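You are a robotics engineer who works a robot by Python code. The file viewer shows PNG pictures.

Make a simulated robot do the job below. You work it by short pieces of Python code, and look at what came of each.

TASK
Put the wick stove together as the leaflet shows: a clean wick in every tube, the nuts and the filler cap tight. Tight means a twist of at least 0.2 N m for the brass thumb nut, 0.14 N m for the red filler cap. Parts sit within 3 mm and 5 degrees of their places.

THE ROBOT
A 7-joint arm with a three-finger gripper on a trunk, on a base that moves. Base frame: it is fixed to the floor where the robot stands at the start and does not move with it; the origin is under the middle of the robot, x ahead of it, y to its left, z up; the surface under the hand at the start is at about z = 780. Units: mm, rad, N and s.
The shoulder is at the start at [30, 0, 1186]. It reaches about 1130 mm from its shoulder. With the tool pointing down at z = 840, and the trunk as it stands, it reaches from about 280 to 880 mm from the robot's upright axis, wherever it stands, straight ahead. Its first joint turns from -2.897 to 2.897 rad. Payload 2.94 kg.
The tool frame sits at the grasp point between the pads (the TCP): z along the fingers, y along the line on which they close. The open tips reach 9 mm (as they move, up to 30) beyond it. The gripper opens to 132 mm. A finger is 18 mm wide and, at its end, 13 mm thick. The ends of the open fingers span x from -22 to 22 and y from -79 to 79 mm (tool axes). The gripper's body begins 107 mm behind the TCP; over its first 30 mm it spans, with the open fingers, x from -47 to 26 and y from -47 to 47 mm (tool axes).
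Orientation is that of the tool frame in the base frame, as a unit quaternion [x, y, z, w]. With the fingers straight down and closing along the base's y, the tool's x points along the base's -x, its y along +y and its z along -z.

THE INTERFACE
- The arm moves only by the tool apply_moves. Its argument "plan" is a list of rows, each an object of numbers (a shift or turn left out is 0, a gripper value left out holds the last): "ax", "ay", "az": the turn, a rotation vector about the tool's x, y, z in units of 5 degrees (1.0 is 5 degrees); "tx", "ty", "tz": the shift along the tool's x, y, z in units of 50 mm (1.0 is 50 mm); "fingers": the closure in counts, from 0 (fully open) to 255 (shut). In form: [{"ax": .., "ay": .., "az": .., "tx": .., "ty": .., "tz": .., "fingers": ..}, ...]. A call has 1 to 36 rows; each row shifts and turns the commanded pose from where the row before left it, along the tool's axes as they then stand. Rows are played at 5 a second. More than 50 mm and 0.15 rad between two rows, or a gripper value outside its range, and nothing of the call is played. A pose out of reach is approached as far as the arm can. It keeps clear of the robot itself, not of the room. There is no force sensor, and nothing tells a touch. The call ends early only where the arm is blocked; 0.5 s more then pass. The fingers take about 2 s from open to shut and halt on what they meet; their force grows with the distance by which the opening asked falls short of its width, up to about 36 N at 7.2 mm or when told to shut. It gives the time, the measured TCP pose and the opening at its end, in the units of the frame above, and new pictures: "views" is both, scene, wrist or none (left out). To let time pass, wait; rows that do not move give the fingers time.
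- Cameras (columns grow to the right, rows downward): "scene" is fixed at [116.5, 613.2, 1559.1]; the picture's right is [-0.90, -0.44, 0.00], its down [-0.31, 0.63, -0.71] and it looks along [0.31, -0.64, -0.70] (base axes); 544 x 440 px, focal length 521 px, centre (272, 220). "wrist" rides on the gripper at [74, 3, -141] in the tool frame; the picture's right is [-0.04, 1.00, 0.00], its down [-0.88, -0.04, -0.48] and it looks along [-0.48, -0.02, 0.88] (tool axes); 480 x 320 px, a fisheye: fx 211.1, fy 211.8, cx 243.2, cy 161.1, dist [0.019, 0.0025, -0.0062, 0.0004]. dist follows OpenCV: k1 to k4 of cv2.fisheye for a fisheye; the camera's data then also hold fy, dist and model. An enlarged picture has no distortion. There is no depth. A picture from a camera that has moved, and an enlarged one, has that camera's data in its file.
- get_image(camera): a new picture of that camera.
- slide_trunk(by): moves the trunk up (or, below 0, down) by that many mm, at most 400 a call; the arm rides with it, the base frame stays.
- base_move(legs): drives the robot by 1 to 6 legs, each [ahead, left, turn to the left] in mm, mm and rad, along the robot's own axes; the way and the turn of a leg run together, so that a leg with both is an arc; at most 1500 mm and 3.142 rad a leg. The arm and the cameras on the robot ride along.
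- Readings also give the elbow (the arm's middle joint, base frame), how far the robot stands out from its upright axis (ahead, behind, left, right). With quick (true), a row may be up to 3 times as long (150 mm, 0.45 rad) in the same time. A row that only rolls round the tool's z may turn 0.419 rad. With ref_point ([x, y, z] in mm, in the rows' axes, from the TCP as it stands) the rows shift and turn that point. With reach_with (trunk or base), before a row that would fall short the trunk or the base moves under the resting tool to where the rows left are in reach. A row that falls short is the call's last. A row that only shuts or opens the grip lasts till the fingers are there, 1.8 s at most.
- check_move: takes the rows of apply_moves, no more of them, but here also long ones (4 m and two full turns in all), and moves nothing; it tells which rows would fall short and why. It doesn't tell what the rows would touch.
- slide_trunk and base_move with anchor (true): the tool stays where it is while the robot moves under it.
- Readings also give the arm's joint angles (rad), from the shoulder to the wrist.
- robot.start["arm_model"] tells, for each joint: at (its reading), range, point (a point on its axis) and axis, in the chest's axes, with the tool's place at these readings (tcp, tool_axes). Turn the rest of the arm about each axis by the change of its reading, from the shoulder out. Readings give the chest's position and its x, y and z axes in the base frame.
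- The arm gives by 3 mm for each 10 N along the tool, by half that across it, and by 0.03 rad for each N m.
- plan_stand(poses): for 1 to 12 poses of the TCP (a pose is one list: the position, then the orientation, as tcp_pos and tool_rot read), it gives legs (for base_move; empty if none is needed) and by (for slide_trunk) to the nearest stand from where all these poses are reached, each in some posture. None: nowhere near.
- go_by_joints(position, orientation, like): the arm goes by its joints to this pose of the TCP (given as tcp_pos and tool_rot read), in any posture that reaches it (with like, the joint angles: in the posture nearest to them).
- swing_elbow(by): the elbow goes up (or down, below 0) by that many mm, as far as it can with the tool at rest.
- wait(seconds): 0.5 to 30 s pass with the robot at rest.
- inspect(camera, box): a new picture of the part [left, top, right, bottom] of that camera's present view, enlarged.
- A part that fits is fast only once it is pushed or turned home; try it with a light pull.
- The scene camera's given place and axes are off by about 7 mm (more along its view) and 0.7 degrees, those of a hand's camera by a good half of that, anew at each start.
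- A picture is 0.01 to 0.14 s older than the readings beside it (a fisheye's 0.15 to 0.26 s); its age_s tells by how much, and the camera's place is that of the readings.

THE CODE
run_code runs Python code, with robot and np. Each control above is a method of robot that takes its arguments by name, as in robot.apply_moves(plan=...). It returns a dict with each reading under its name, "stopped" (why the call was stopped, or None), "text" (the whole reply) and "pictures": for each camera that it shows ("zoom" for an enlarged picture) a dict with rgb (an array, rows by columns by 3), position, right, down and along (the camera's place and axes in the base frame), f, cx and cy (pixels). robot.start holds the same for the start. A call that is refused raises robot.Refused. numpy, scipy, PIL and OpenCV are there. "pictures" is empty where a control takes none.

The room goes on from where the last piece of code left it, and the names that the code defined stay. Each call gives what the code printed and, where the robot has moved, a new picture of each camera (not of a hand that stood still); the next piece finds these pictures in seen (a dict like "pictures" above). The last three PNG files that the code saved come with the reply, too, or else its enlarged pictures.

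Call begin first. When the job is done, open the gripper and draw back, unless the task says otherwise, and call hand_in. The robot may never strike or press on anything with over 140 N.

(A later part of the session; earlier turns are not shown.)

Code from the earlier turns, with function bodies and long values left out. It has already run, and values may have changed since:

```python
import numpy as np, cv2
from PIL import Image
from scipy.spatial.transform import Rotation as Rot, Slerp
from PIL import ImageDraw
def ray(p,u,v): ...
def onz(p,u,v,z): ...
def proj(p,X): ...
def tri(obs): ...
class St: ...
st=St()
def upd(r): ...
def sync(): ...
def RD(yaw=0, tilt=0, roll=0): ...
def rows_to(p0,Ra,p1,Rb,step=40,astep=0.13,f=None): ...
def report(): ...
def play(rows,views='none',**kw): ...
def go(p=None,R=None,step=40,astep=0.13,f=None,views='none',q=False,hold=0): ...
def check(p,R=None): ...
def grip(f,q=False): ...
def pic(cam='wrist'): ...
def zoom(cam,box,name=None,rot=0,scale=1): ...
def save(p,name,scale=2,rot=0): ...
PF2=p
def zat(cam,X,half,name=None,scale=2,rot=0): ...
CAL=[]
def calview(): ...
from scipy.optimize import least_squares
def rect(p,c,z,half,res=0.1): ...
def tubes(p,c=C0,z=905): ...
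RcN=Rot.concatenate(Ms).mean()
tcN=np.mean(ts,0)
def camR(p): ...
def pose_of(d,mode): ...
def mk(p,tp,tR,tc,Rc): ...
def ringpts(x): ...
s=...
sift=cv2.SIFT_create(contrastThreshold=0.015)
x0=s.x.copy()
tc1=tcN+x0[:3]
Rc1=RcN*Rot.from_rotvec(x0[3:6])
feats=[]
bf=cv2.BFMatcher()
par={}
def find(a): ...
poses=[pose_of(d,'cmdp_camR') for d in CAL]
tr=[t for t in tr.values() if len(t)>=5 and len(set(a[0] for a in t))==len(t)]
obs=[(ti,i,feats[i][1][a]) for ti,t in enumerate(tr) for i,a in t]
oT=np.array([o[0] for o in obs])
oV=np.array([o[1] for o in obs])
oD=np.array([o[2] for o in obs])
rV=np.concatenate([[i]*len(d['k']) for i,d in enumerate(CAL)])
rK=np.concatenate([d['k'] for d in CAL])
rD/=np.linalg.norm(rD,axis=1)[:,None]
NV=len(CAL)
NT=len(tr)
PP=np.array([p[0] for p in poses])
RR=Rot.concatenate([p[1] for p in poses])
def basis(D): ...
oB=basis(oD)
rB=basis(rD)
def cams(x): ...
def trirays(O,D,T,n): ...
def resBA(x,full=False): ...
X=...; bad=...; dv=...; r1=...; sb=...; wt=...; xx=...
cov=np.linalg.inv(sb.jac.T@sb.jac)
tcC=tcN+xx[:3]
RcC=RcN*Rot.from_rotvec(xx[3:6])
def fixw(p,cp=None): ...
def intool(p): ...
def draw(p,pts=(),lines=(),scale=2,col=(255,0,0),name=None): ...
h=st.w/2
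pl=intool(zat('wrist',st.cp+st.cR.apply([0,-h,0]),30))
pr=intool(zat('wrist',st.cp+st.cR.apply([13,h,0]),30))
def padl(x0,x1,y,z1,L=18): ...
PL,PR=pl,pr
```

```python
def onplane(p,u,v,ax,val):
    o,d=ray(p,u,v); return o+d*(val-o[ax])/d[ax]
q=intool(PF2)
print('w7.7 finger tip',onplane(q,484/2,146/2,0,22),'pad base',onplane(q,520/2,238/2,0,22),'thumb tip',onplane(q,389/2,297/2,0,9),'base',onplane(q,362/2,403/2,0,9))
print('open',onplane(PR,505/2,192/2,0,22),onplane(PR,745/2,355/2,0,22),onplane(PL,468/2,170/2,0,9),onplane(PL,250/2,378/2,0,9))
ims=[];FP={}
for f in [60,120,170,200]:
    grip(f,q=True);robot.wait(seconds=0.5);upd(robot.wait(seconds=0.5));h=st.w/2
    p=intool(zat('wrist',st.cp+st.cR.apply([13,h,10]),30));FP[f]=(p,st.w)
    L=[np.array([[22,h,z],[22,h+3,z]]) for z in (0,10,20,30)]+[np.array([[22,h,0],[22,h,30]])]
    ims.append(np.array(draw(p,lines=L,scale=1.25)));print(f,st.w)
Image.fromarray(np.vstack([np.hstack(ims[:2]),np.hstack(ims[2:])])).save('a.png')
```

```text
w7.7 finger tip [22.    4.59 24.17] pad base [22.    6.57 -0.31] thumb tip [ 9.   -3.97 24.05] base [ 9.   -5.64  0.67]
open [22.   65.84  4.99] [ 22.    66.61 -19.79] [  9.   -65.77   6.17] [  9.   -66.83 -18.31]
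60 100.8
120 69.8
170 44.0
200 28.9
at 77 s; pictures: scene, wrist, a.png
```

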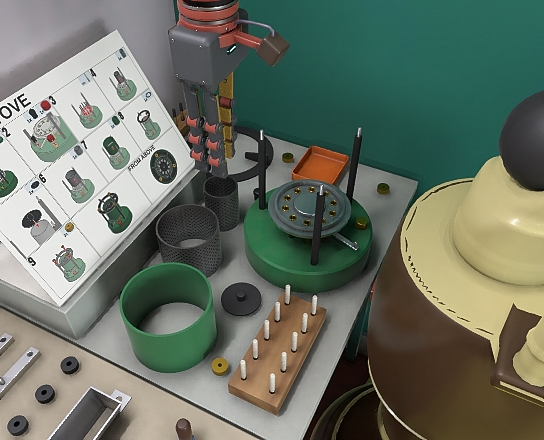

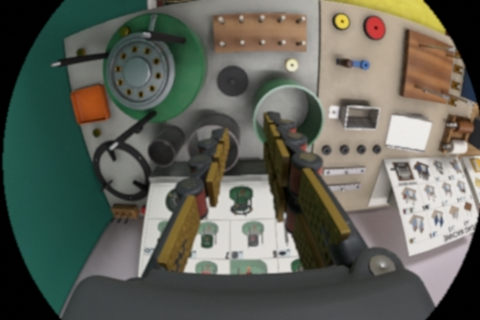

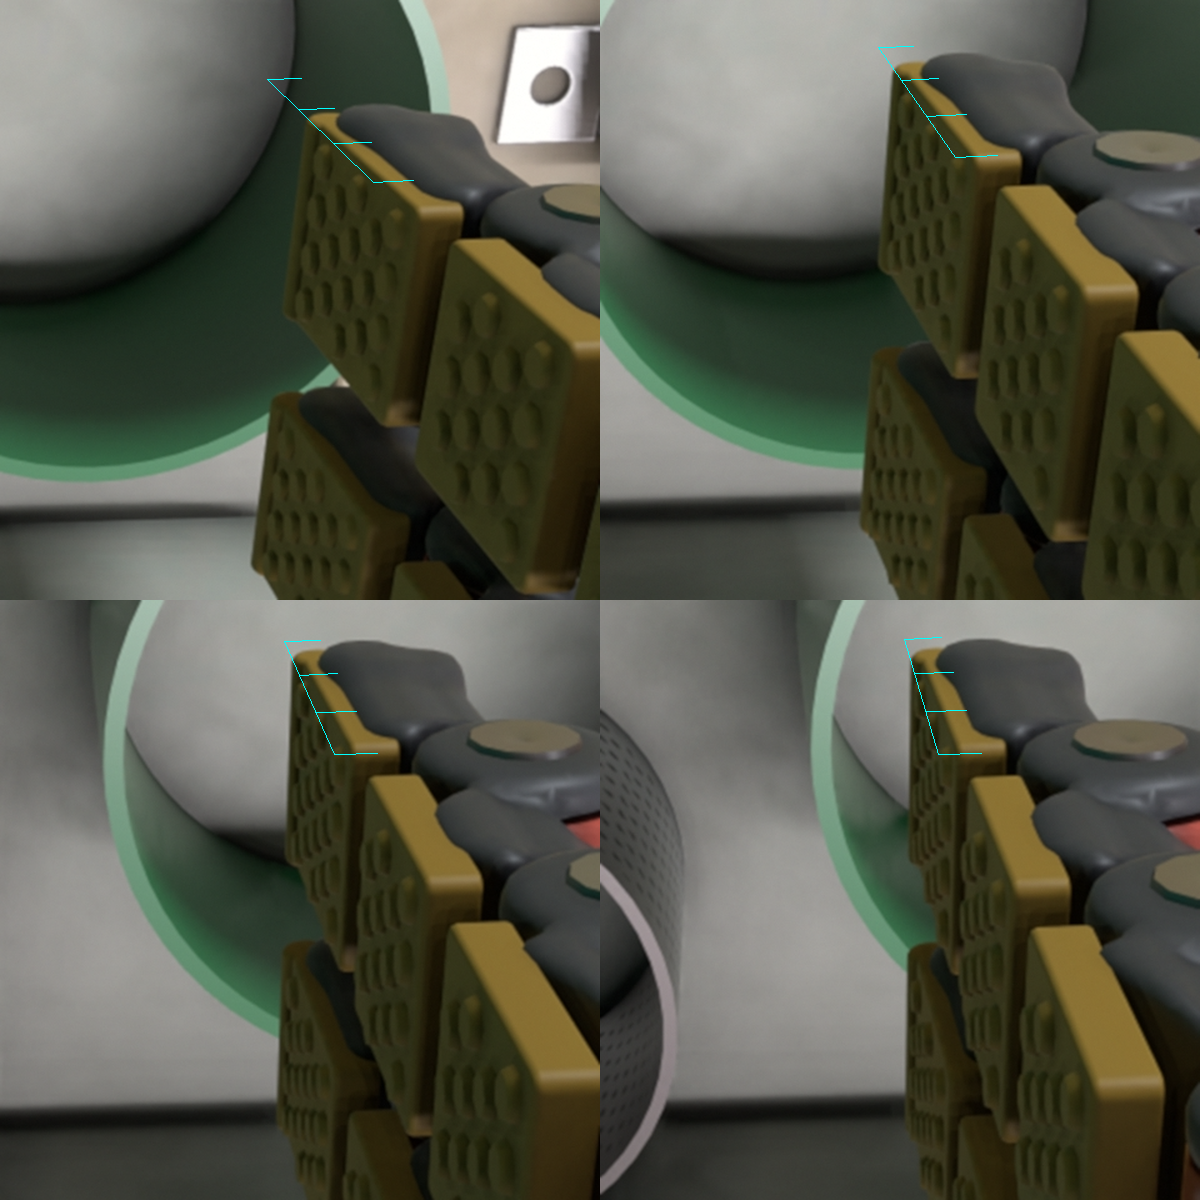

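```python
grip(0,q=True)
def look(P,R,X,half=40):
    go(P,R,hold=3); return fixw(zat('wrist',X,half))
Xc=[785,-205,795]
go([560,-100,1180],RD(0,0))
c1=look([640,-180,1120],RD(0,-10),Xc,45)
c2=look([730,-215,1080],RD(0,0),Xc,45)
save(c1,'a.png');save(c2,'b.png')
```

```text
t=81.6 p=[ 559.   -98.8 1181.3] err=[-1.   1.2  1.3] rerr=[-0.23  0.   -0.11] w=132.1 q=[ 0.18  0.07  0.36  1.61 -0.    1.1  -0.18] stop=None
t=83.2 p=[ 639.2 -180.1 1120.7] err=[-0.8 -0.1  0.7] rerr=[0.22 0.24 0.13] w=132.1 q=[ 0.31  0.23  0.4   1.49  0.07  0.86 -0.36] stop=None
t=85.3 p=[ 729.3 -215.9 1081.3] err=[-0.7 -0.9  1.3] rerr=[ 0.23 -0.34 -0.11] w=132.1 q=[ 0.3   0.63  0.27  1.09  0.    1.15 -0.3 ] stop=None
at 85 s; pictures: scene, wrist, a.png, b.png
```

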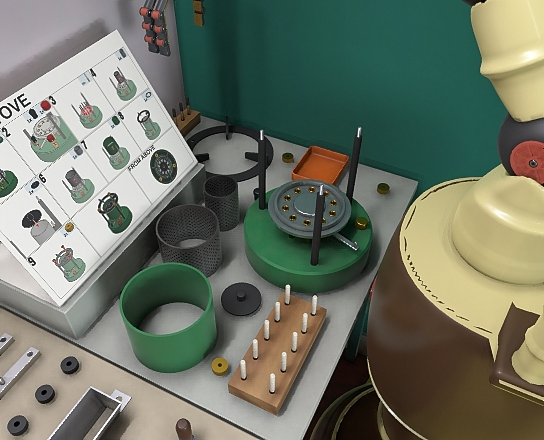

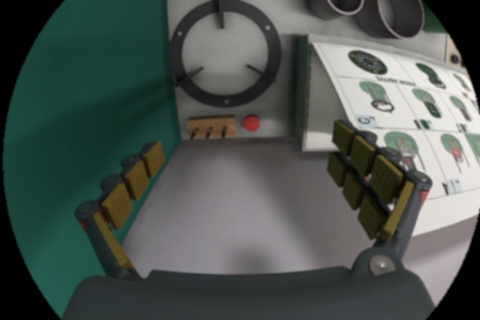

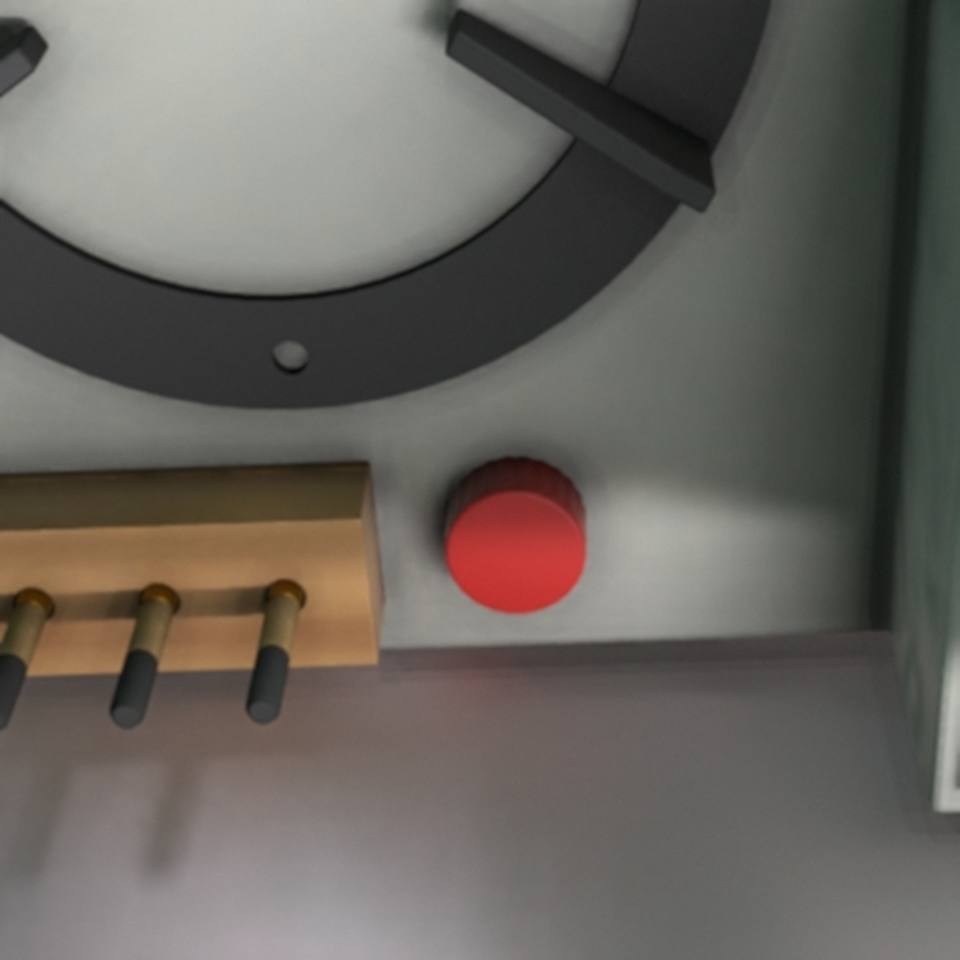

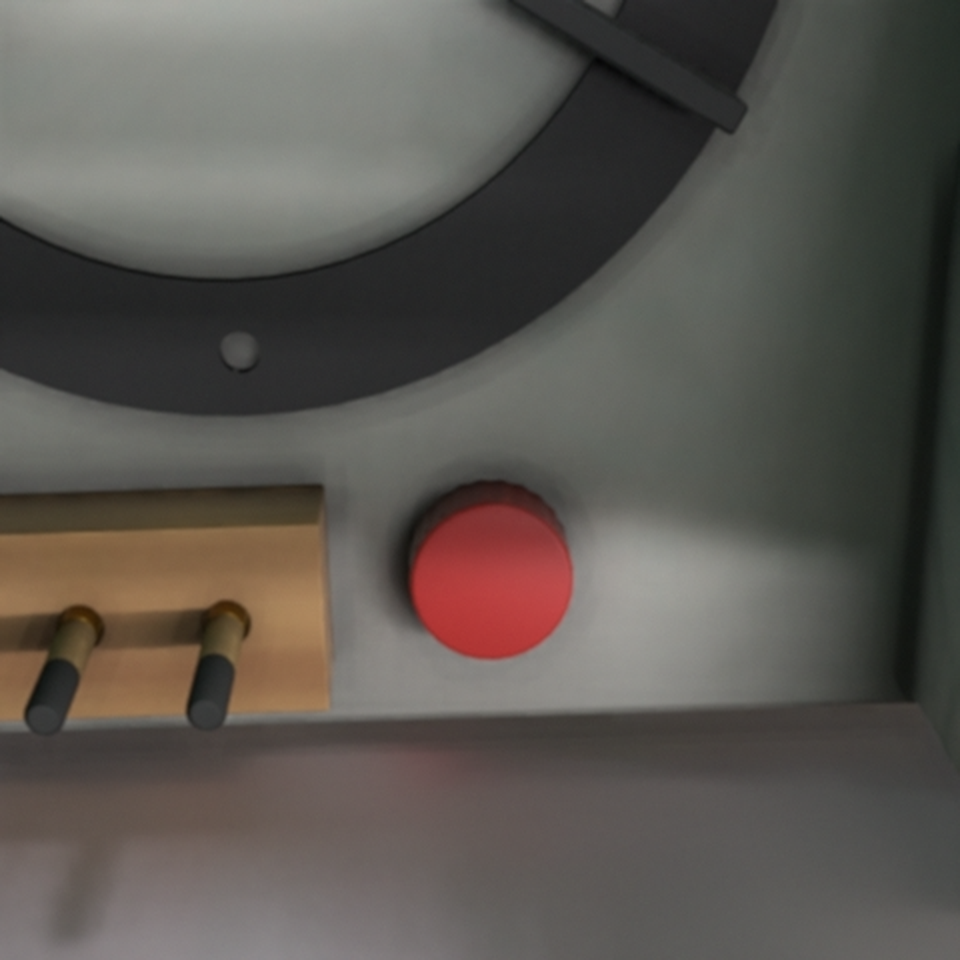

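```python
def T2(*a,s=2): 
    X,e=tri([(p,u/s,v/s) for p,u,v in a]); return X,e
print('cap',T2((c1,516,552),(c2,492,581)))
print('hole',T2((c1,290,357),(c2,240,352)))
print('blockcorner top near',T2((c1,361,518),(c2,320,525)),'far',T2((c1,378,663),(c2,330,709)),'bottom',T2((c1,369,463),(c2,323,486)))
print('wick top',T2((c1,262,710),(c2,206,713)))
print('fin',T2((c1,703,211),(c2,733,133)))
for z in (796,800):
    print('cap dia',onz(c2,411/2,581/2,z),onz(c2,573/2,581/2,z),onz(c2,492/2,503/2,z),onz(c2,492/2,659/2,z))
print('cap bottom near',onz(c2,492/2,481/2,780),onz(c1,517/2,457/2,780))
print('table edge',onz(c2,500/2,714/2,780),onz(c1,500/2,645/2,780),' shadow line',onz(c2,500/2,746/2,780),onz(c1,500/2,670/2,780))
print('stand foot',onz(c2,915/2,700/2,780),onz(c2,935/2,200/2,780))
w=fixw(zoom('wrist',[150,20,470,300]));save(w,'a.png');WW=w
```

```text
cap (array([ 805.19, -203.13,  798.71]), [0.32, 0.32])
hole (array([ 759.56, -253.29,  784.56]), [0.26, 0.26])
blockcorner top near (array([ 788.42, -237.68,  809.86]), [0.15, 0.15]) far (array([ 827.56, -237.68,  810.79]), [0.29, 0.29]) bottom (array([ 788.54, -238.03,  782.54]), [0.31, 0.31])
wick top (array([ 807.94, -257.74,  858.74]), [0.22, 0.22])
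fin (array([ 717.27, -158.62,  813.97]), [0.19, 0.19])
cap dia [ 805.39 -220.31  796.  ] [ 806.61 -186.45  796.  ] [ 789.33 -203.07  796.  ] [ 823.3  -203.68  796.  ]
cap dia [ 804.02 -220.25  800.  ] [ 805.24 -186.71  800.  ] [ 788.12 -203.18  800.  ] [ 821.77 -203.78  800.  ]
cap bottom near [ 789.41 -202.58  780.  ] [ 789.82 -202.06  780.  ]
table edge [ 842.59 -201.74  780.  ] [ 843.24 -209.55  780.  ]  shadow line [ 850.37 -201.87  780.  ] [ 850.9  -210.04  780.  ]
stand foot [ 842.54 -109.1   780.  ] [ 735.88 -113.61  780.  ]
at 85 s; pictures: a.png
```

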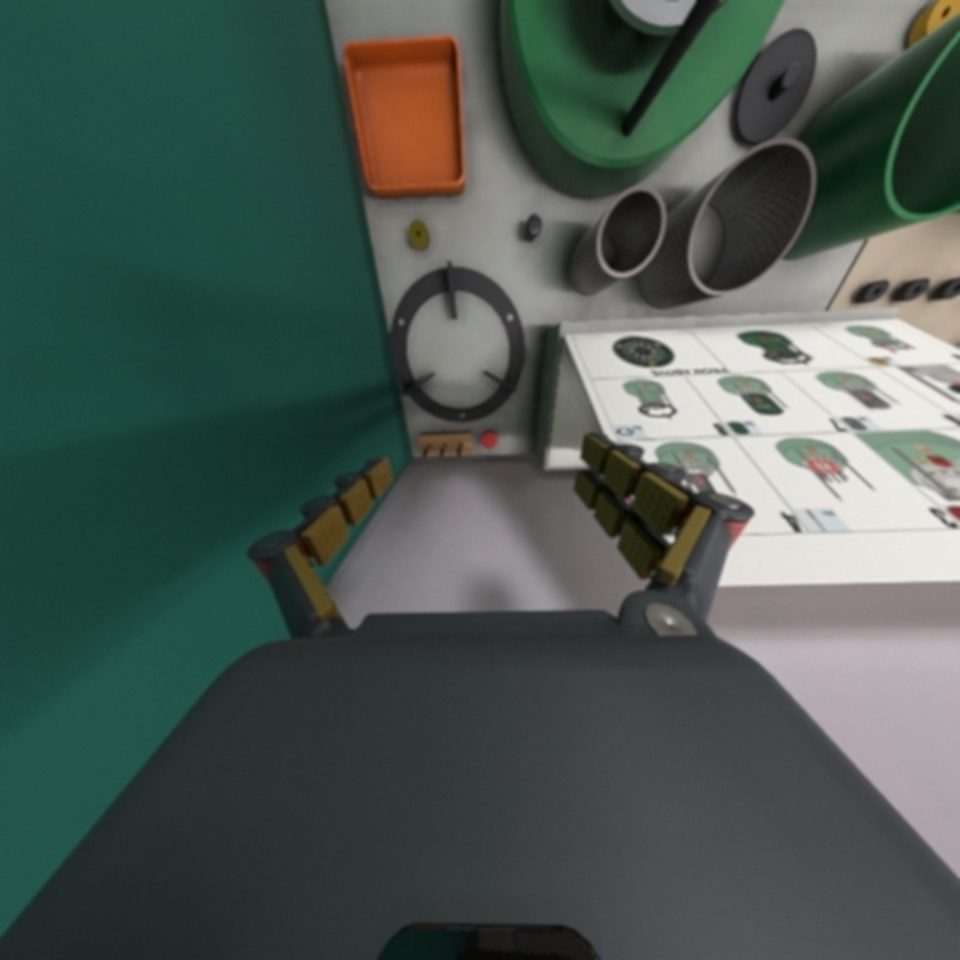

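```python
q=intool(PF2)
for n,(u,v),x in [('tip back',(640,150),21.5),('tip back2',(645,205),21.5),('kn1 c',(667,230),24),('kn1 out',(770,262),22),('kn1 in',(562,262),22),('kn2 c',(725,367),24),('kn2 out',(849,400),22),('kn3 c',(813,575),24),('th tip back',(240,325),8.5),('th kn1 c',(217,411),11),('th kn1 out',(121,445),9),('th kn2 out',(55,610),9)]:
    print(n,onplane(q,u/2,v/2,0,x))
# wall corner from several views
ims=[]
for i in [0,2,4,10,13]:
    d=CAL[i]; p=mk(d['full'],*pose_of(d,'cmdp_camR'),tcC,RcC)
    # rectify on plane x=850
    ys=np.linspace(-100,-450,350);zs=np.linspace(1150,750,400)
    uv=proj(p,np.stack([np.full(350*400,850.),np.tile(ys,400),np.repeat(zs,350)],1)).reshape(400,350,2).astype(np.float32)
    ims.append(cv2.remap(p['rgb'],uv[...,0]-.5,uv[...,1]-.5,cv2.INTER_CUBIC))
p=WW;uv=proj(p,np.stack([np.full(350*400,850.),np.tile(ys,400),np.repeat(zs,350)],1)).reshape(400,350,2).astype(np.float32)
ims.append(cv2.remap(p['rgb'],uv[...,0]-.5,uv[...,1]-.5,cv2.INTER_CUBIC))
Image.fromarray(np.vstack([np.hstack(ims[:3]),np.hstack(ims[3:])])).save('a.png')
k1=fixw(zat('wrist',[850,-370,830],40,'b.png'))
k2=look([640,-240,1120],RD(-60,-10),[850,-370,830],40);save(k2,'c.png')
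```

```text
tip back [21.5  17.57 23.06]
tip back2 [21.5  16.5   8.06]
kn1 c [24.   16.62 -5.72]
kn1 out [22.   23.62 -7.41]
kn1 in [22.    9.29 -5.91]
kn2 c [ 24.    17.22 -31.13]
kn2 out [ 22.    24.4  -31.92]
kn3 c [ 24.    17.83 -56.87]
th tip back [  8.5  -16.69  19.73]
th kn1 c [ 11.   -16.12  -4.66]
th kn1 out [  9.   -23.31  -5.76]
th kn2 out [  9.   -23.98 -30.76]
t=88.0 p=[ 639.3 -240.6 1121.1] err=[-0.7 -0.6  1.1] rerr=[-0.03 -0.19 -0.12] w=132.1 q=[ 0.33  0.29  0.39  1.41 -0.14  0.92  0.8 ] stop=None
at 88 s; pictures: scene, wrist, a.png, b.png, c.png
```

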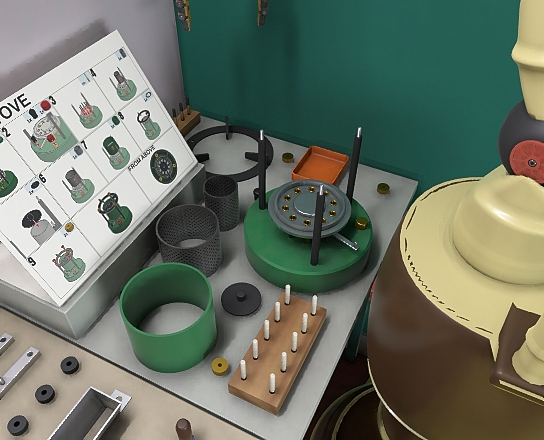

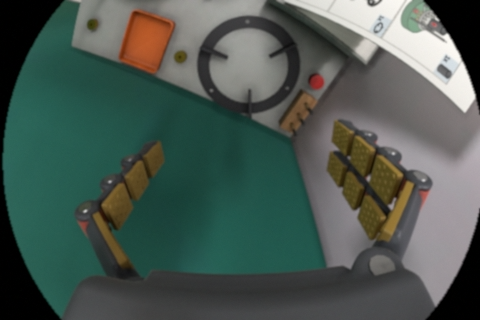

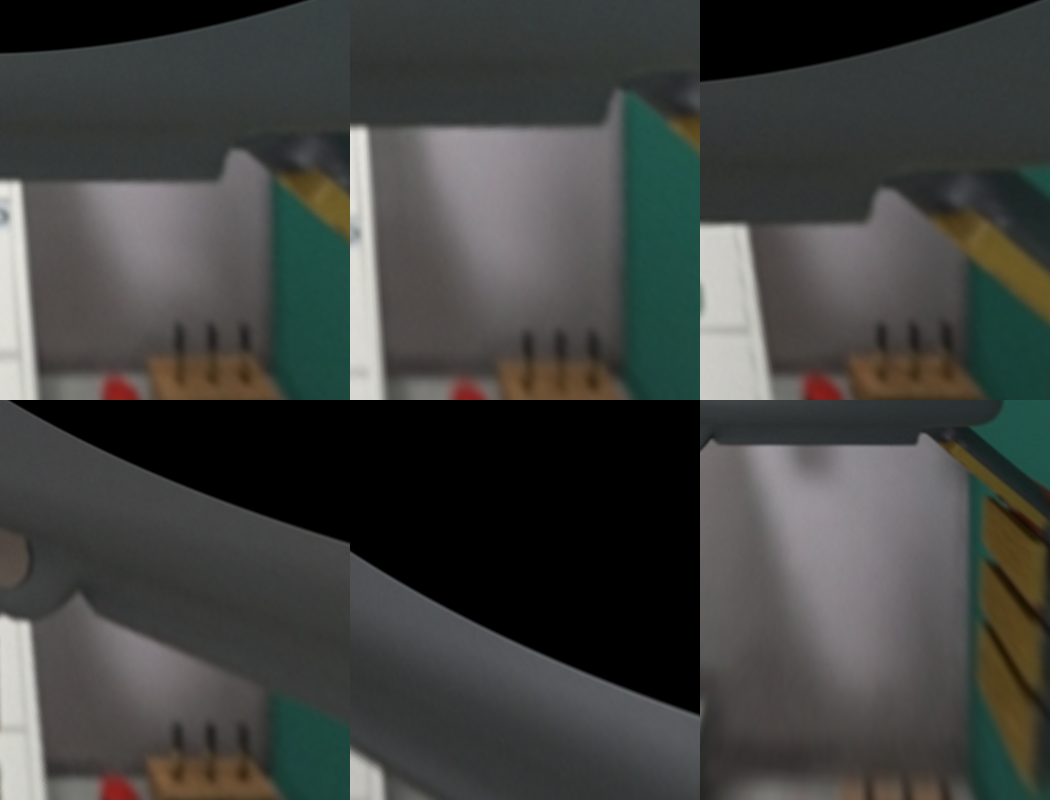

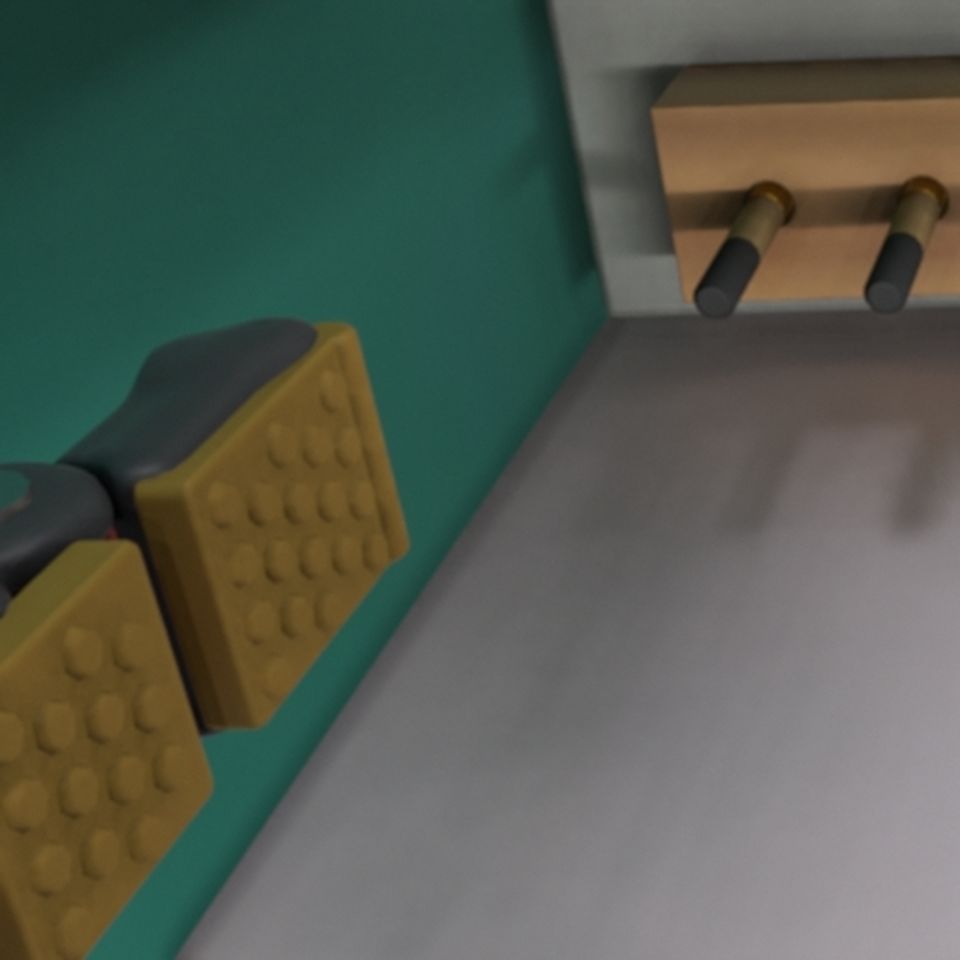

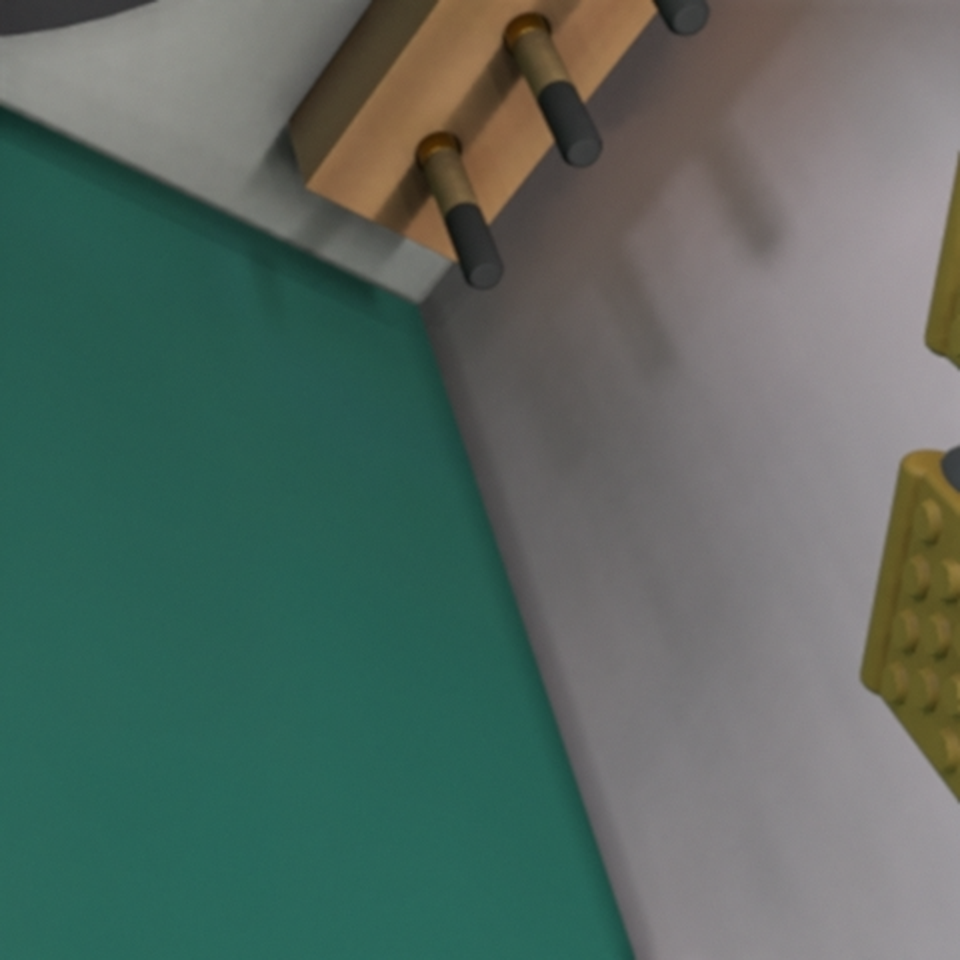

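```python
tcC=tcC+[0,0,1.8]
def corner(p,u,v): return onz(mk(p,p['cp'],camR(p)*RcC.inv(),tcC,RcC),u/2,v/2,780)
print(corner(k1,610,316),corner(k2,420,302))
TW=[0,8,29,44,70,100,132];TZ=[26,27,29.5,29.7,27.3,20.8,8.5]
def tipz(w): return float(np.interp(w,TW,TZ))
FW=[0.4,5.3,7.7,9.8,18,28.9,44,48.9,70,100.8,131.8];FC=[255,245,240,235,220,200,170,160,120,60,0]
def cnt(w): return float(np.interp(w,FW,FC))
def tcp_for(X,R,off): return np.array(X,float)-R.apply(off)
Rg=RD(0,-15)
capxy=np.array([805.2,-203.1])
tipP=np.array([805.2+1.0,-201.6,787.8])
Pg=tcp_for(tipP,Rg,[0,0,29.6])
check(Pg,Rg)
go([690,-205,1080],Rg,f=cnt(41))
go(Pg-Rg.apply([0,0,120]))
go(Pg-Rg.apply([0,0,45]),step=20,hold=3)
p=fixw(zat('wrist',[805,-203,810],45))
def circ(c,r,n=48):
    a=np.linspace(0,2*np.pi,n+1);return np.stack([c[0]+r*np.cos(a),c[1]+r*np.sin(a),np.full(n+1,c[2])],1)
draw(p,lines=[circ([805.2,-203.1,797],16.9),np.array([[788.4,-237.7,808],[827.6,-237.7,808]])],name='a.png');pcap=p
```

```text
[ 841.88 -363.27  780.  ] [ 840.76 -361.14  780.  ]
every row is in reach
t=90.2 p=[ 688.9 -203.9 1079.6] err=[-1.1  1.1 -0.4] rerr=[ 0.   -0.06  0.  ] w=40.5 q=[ 0.34  0.33  0.43  1.41  0.13  0.73 -0.42] stop=None
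t=91.7 p=[ 766.7 -200.4  933.1] err=[-0.78  1.2   0.8 ] rerr=[ 0.26  0.07 -0.2 ] w=40.5 q=[ 0.29  0.65  0.45  1.18  0.14  0.61 -0.39] stop=None
t=93.1 p=[ 786.3 -201.8  861.3] err=[-0.59 -0.2   1.44] rerr=[ 0.13 -0.06 -0.1 ] w=40.5 q=[ 0.29  0.8   0.45  1.08  0.14  0.56 -0.4 ] stop=None
at 93 s; pictures: scene, wrist, a.png
```

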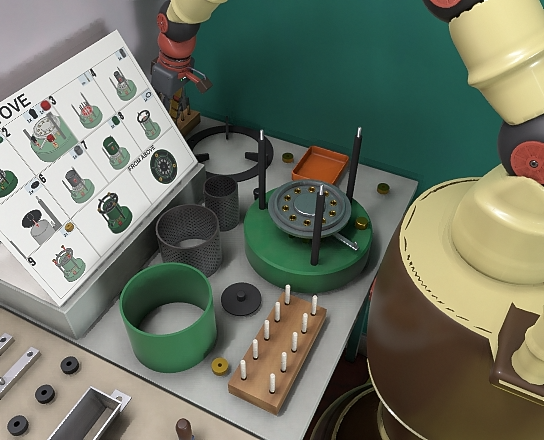

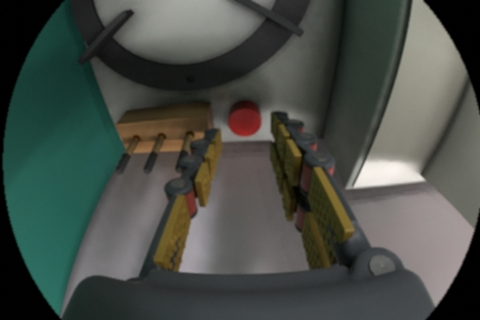

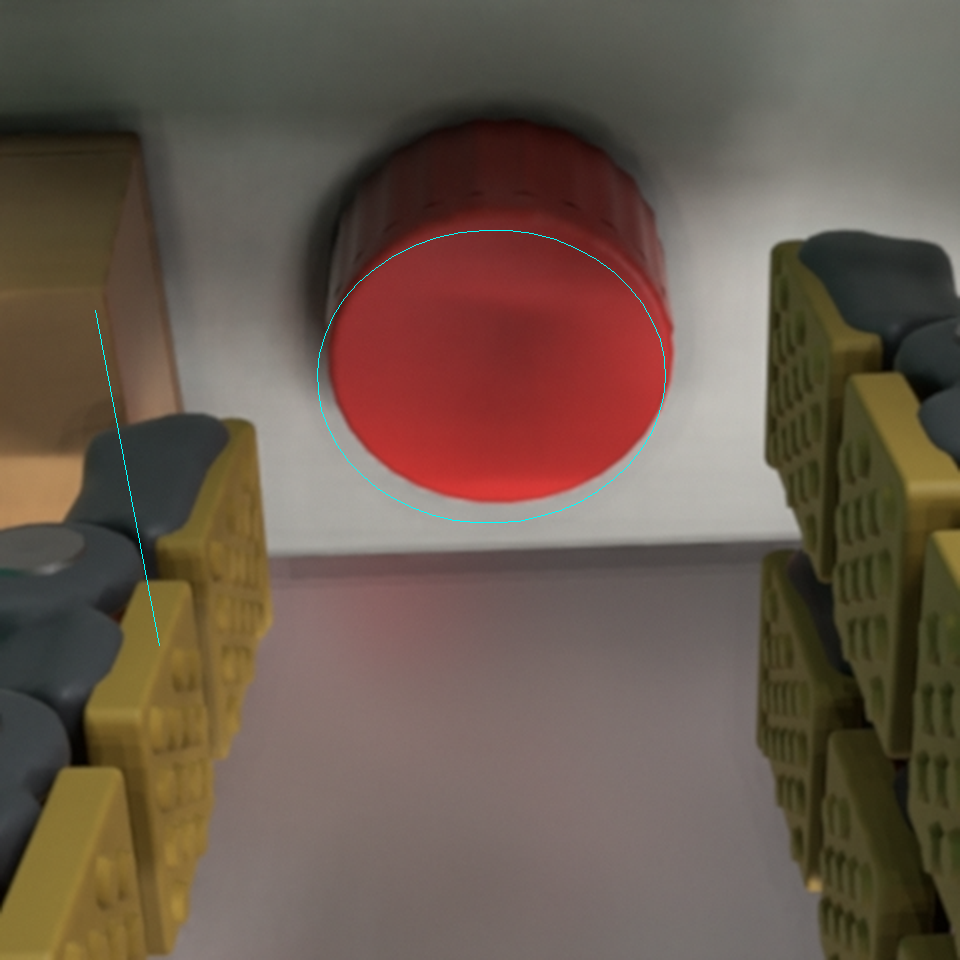

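```python
HIST=[(d['cp'],d['cR'],d['tp'],camR(d['ring'])*RcN.inv()) for d in CAL]
for p in (c1,c2,k2,pcap): HIST.append((p['cp'],p['cR'],p['tp'],camR(p)*(RcC).inv()))
def fitG(H):
    cp=np.array([h[0] for h in H]);tp=np.array([h[2] for h in H]);c=cp.mean(0)
    er=np.array([(h[3]*h[1].inv()).as_rotvec() for h in H])
    f=lambda x:np.r_[((Rot.from_rotvec(x[3:]).apply(cp-c)+c+x[:3]-tp)/0.7).ravel(),((er-x[3:])/0.003).ravel()]
    s=least_squares(f,np.zeros(6),x_scale=[1,1,1,.003,.003,.003]);return s.x,c,s.fun[:3*len(H)].reshape(-1,3)*0.7,er
x,c,e,er=fitG(HIST);print(x[:3],np.degrees(x[3:]),c,e.std(0));print(np.c_[e,np.degrees(er)])
def fitcirc(p,pts,r=None,z=None,s=2,c0=None):
    # horizontal circle through image points; give r or z
    pts=np.array(pts,float)/s
    def f(x):
        zz=z if z is not None else x[2]; rr=r if r is not None else x[2]
        P=np.array([onz(p,u,v,zz) for u,v in pts]);return np.hypot(P[:,0]-x[0],P[:,1]-x[1])-rr
    if z is not None:
        P=np.array([onz(p,u,v,z) for u,v in pts]);x0=[*P.mean(0)[:2],np.linalg.norm(P-P.mean(0),axis=1).mean()]
    else: x0=c0
    s_=least_squares(f,x0);return s_.x,np.abs(s_.fun).max()
pts=[(329,352),(674,352),(502,207),(500,502)]
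for z in (793,795,797): print(z,fitcirc(pcap,pts,z=z))
print(onz(pcap,502/2,119/2,780),onz(pcap,502/2,119/2,778),onz(pcap,500/2,548/2,780),onz(pcap,500/2,548/2,778))
```

```text
[-1.2  -0.73  0.09] [-0.02 -0.11  0.03] [ 434.34  -76.33 1108.99] [0.49 0.58 0.61]
[[-0.46  0.97  0.05  0.03 -0.07 -0.1 ]
 [-0.6  -0.88  0.6  -0.11 -0.06 -0.1 ]
 [ 0.17  0.27  0.03 -0.18 -0.07 -0.1 ]
 [-0.49 -0.26 -0.01 -0.08 -0.04 -0.09]
 [-0.25 -0.16  1.25 -0.26 -0.1  -0.06]
 [ 0.19 -0.37  0.53 -0.25 -0.11 -0.1 ]
 [ 0.39 -0.57  0.33 -0.   -0.37  0.05]
 [ 0.09  0.36 -0.37  0.02 -0.34  0.13]
 [ 0.4  -0.07 -0.69  0.06  0.24  0.18]
 [-0.42 -0.35 -0.29 -0.02 -0.24 -0.06]
 [ 0.32  1.43 -0.86 -0.09  0.13  0.01]
 [ 0.02  0.33  0.54  0.04  0.13  0.22]
 [ 1.49 -0.38  0.2  -0.2  -0.13  0.14]
 [-0.39 -0.72  1.36  0.21 -0.24  0.11]
 [ 0.64  0.34 -0.18  0.09  0.1   0.16]
 [ 0.14  0.74 -0.58  0.1   0.01 -0.03]
 [-0.37 -0.53 -0.17  0.23  0.11 -0.02]
 [-0.38  0.3  -0.58  0.04 -0.3   0.01]
 [-0.44 -0.03 -0.55  0.01 -0.15 -0.15]
 [-0.06 -0.44 -0.61  0.22 -0.12 -0.11]]
793 (array([ 805.36, -202.06,   17.06]), np.float64(0.05686469563907437))
795 (array([ 804.04, -202.04,   16.87]), np.float64(0.05623036747625321))
797 (array([ 802.72, -202.03,   16.68]), np.float64(0.055596039316430534))
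[ 786.12 -201.17  780.  ] [ 787.15 -201.18  778.  ] [ 838.79 -203.19  780.  ] [ 840.37 -203.22  778.  ]
at 93 s; pictures: none, as the robot has not moved
```

```python
tipP=np.array([805.0,-200.6,787.0])
Pg=tcp_for(tipP,Rg,[0,0,29.6])
go(Pg-Rg.apply([0,0,20]),step=10)
go(Pg,step=5,hold=3)
p=fixw(zat('wrist',[805,-203,800],45,'a.png'))
```

```text
t=94.2 p=[ 791.8 -200.1  835.6] err=[-0.36  0.5   0.69] rerr=[ 0.13 -0.06 -0.1 ] w=40.5 q=[ 0.28  0.85  0.45  1.05  0.15  0.54 -0.4 ] stop=None
t=95.6 p=[ 797.3 -200.6  816.9] err=[-0.04  0.    1.31] rerr=[ 0.13 -0.06 -0.1 ] w=40.5 q=[ 0.28  0.9   0.45  1.02  0.15  0.53 -0.4 ] stop=None
at 96 s; pictures: scene, wrist, a.png
```

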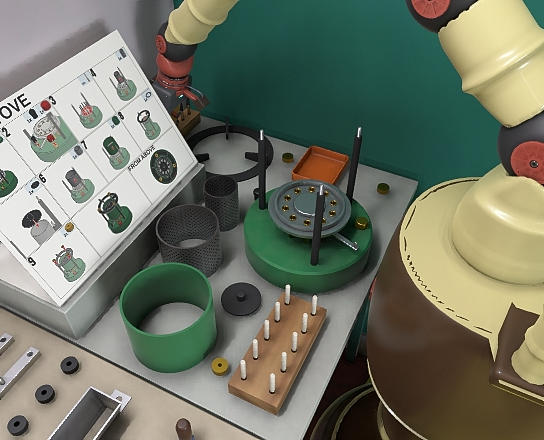

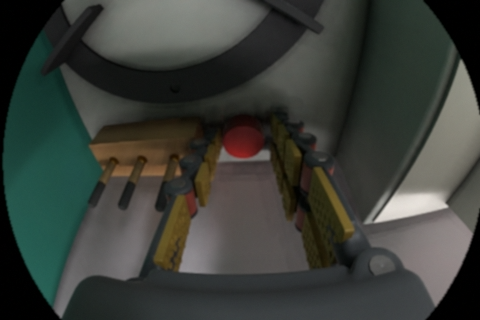

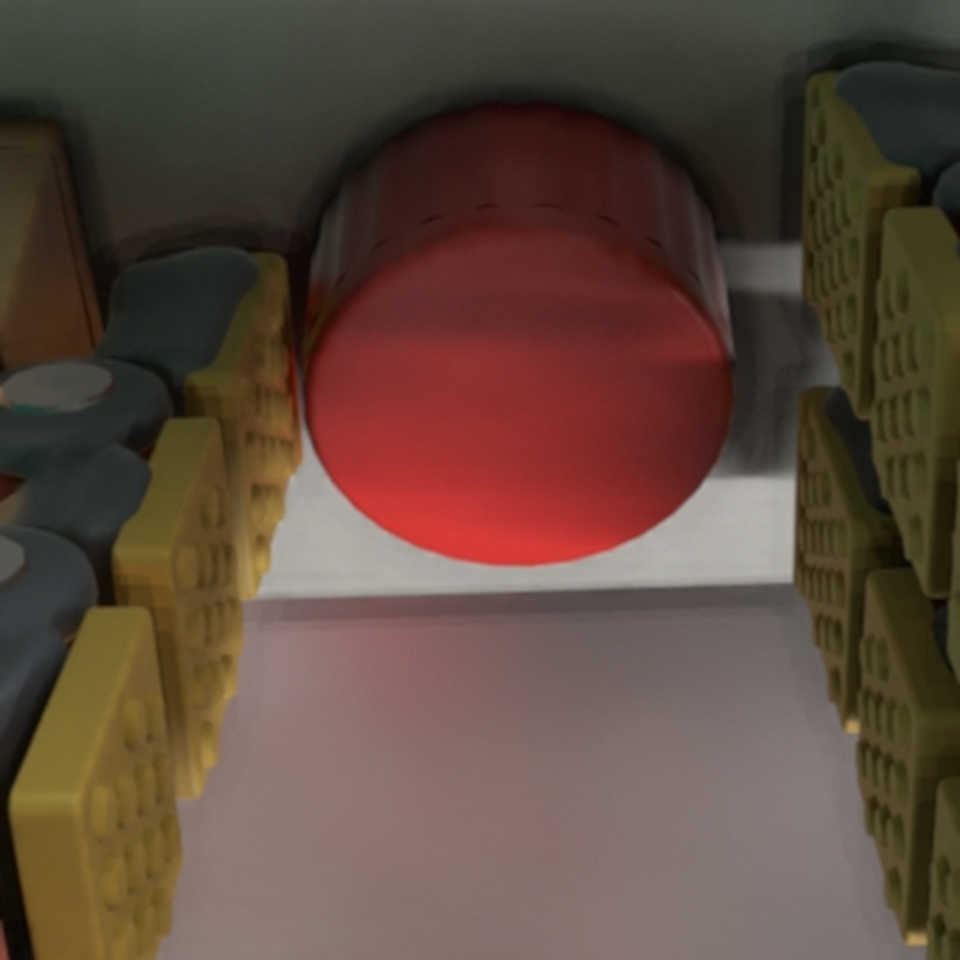

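```python
go(st.cp+[0,-1.5,0],f=cnt(36),hold=2)
grip(cnt(29)); upd(robot.wait(seconds=0.5)); report()
p=fixw(zat('wrist',[805,-203,800],45,'a.png'))
go(st.cp-Rg.apply([0,0,30]),step=10,hold=3)
p=fixw(zat('wrist',st.cp+st.cR.apply([0,0,22]),45,'b.png'))
```

```text
t=96.3 p=[ 797.  -201.8  816.8] err=[-0.34  0.3   1.21] rerr=[ 0.14  0.07 -0.21] w=35.6 q=[ 0.28  0.9   0.44  1.01  0.15  0.54 -0.4 ] stop=None
t=97.2 p=[ 797.2 -201.6  816.8] err=[-0.14  0.5   1.21] rerr=[-0.11 -0.06 -0.01] w=33.4 q=[ 0.28  0.9   0.45  1.02  0.14  0.53 -0.39] stop=None
t=97.7 p=[ 797.  -201.9  816.8] err=[-0.34  0.2   1.21] rerr=[-0.21 -0.06 -0.14] w=33.4 q=[ 0.28  0.9   0.45  1.02  0.14  0.53 -0.39] stop=None
t=99.0 p=[ 788.9 -202.7  845.4] err=[-0.67 -0.6   0.83] rerr=[-0.21 -0.06 -0.14] w=33.4 q=[ 0.28  0.83  0.45  1.07  0.13  0.54 -0.39] stop=None
at 99 s; pictures: scene, wrist, a.png, b.png
```

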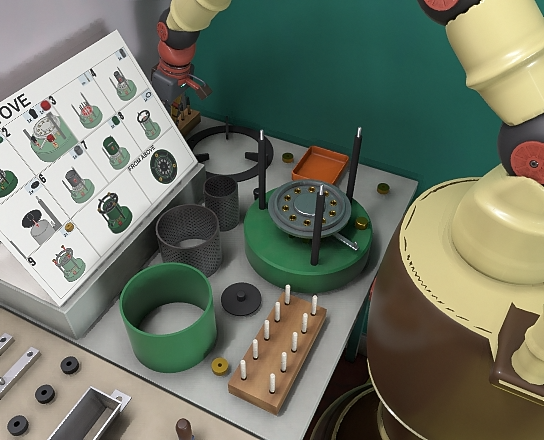

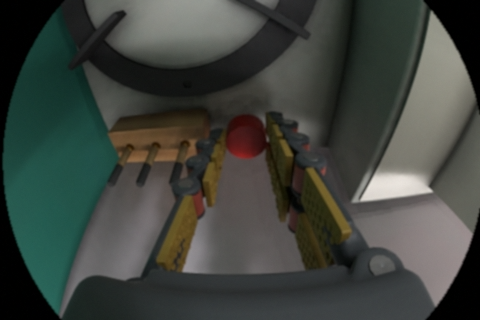

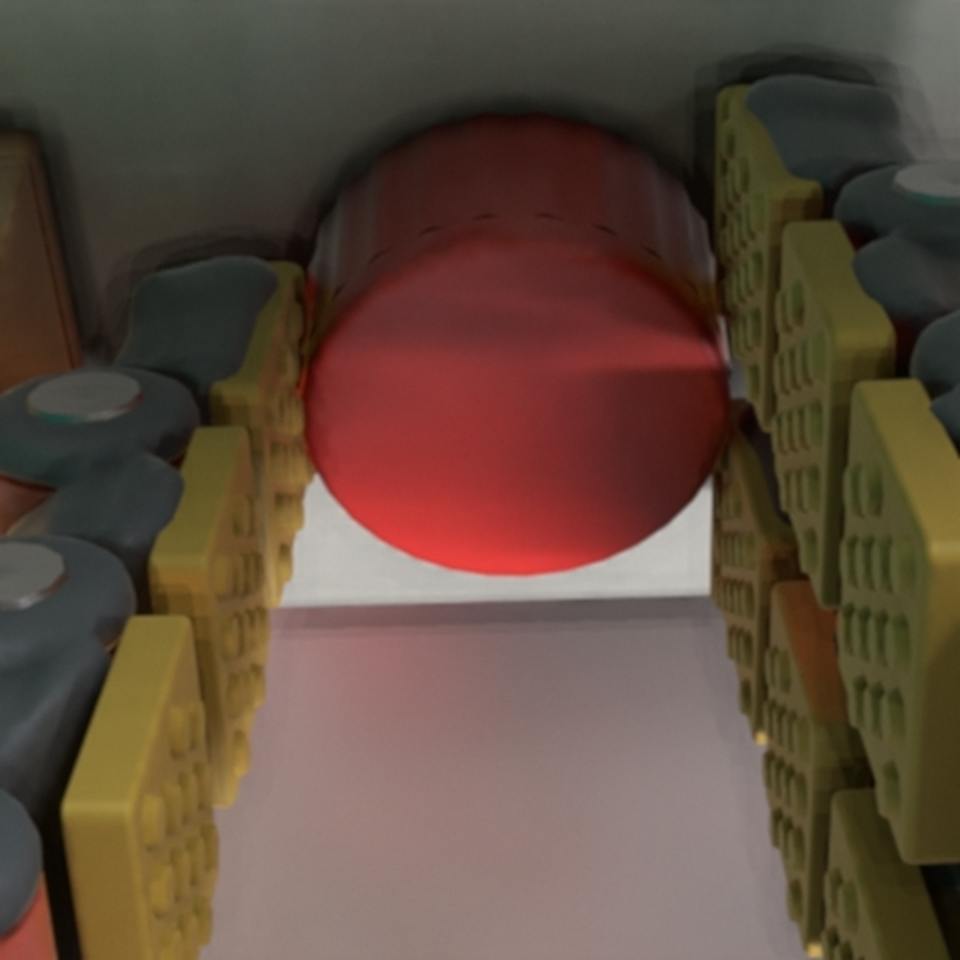

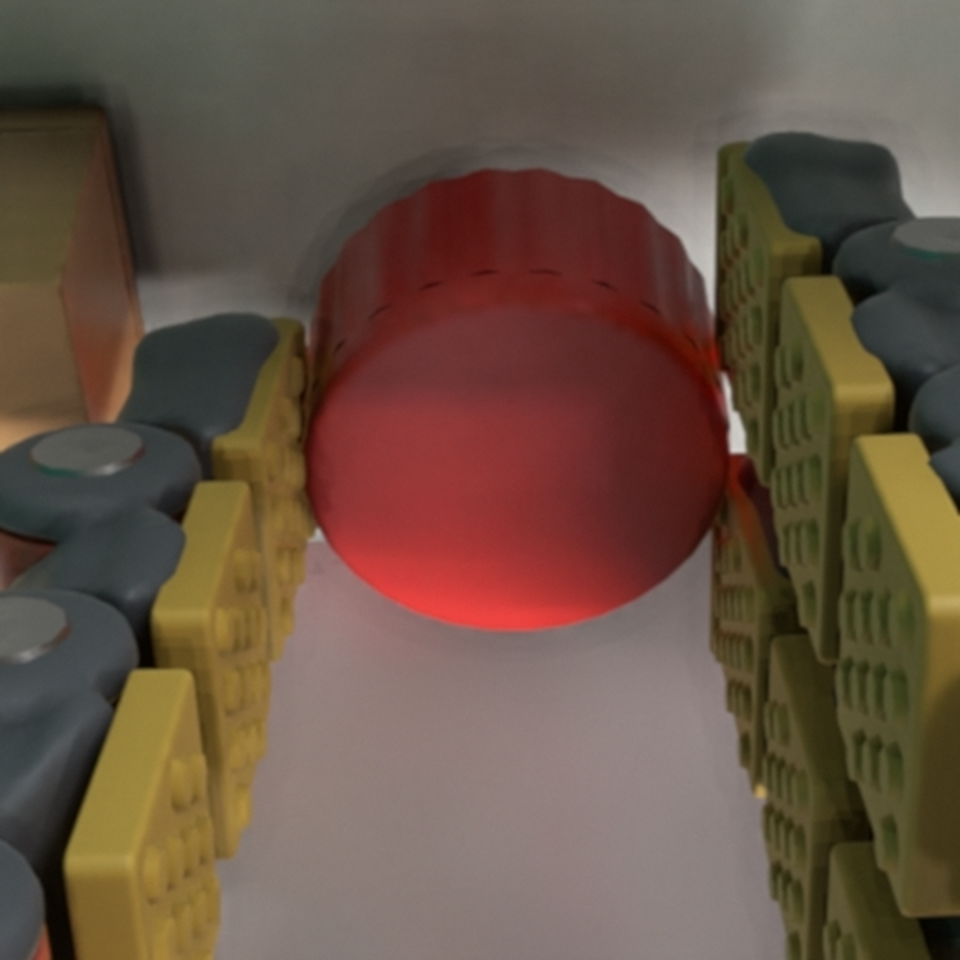

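```python
go(st.cp-Rg.apply([0,0,120]))
go([640,-205,1090])
def gridmap(p,c,z,half,res,stepmm=50):
    im,f=rect(p,c,z,half,res);im=Image.fromarray(im);D=ImageDraw.Draw(im);n=im.width
    for x in np.arange(np.ceil((c[0]-half)/stepmm)*stepmm,c[0]+half,stepmm):
        r=n/2-(x-c[0])/res;D.line([0,r,n,r],fill=(255,255,0));D.text((2,r),str(int(x)),fill=(255,0,0))
    for y in np.arange(np.ceil((c[1]-half)/stepmm)*stepmm,c[1]+half,stepmm):
        r=n/2-(y-c[1])/res;D.line([r,0,r,n],fill=(255,255,0));D.text((r+2,2),str(int(y)),fill=(255,0,0))
    return im
d=CAL[0];p=mk(d['full'],*pose_of(d,'cmdp_camR'),tcC,RcC)
gridmap(p,[520,-20],780,380,0.7).save('a.png')
for P in [[364,-59,1000],[272,-97,900],[258,-20,920],[285,120,840],[285,300,840]]:
    for y in (0,90,-90):
        print(P,y,end=' ');check(P,RD(y))
```

```text
t=100.1 p=[ 756.4 -201.3  960.7] err=[-2.12  0.8   0.22] rerr=[-0.11 -0.06 -0.01] w=33.4 q=[ 0.3   0.6   0.45  1.22  0.12  0.63 -0.39] stop=None
t=101.5 p=[ 636.8 -204.8 1090. ] err=[-3.2  0.2  0. ] rerr=[-0.21 -0.06 -0.14] w=33.4 q=[ 0.36  0.19  0.47  1.53  0.14  0.7  -0.46] stop=None
[364, -59, 1000] 0 every row is in reach
[364, -59, 1000] 90 every row is in reach
[364, -59, 1000] -90 every row is in reach
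[272, -97, 900] 0 every row is in reach
[272, -97, 900] 90 every row is in reach
[272, -97, 900] -90 every row is in reach
[258, -20, 920] 0 every row is in reach
[258, -20, 920] 90 every row is in reach
[258, -20, 920] -90 every row is in reach
[285, 120, 840] 0 every row is in reach
[285, 120, 840] 90 every row is in reach
[285, 120, 840] -90 every row is in reach
[285, 300, 840] 0 every row is in reach
[285, 300, 840] 90 every row is in reach
[285, 300, 840] -90 every row is in reach
at 101 s; pictures: scene, wrist, a.png
```

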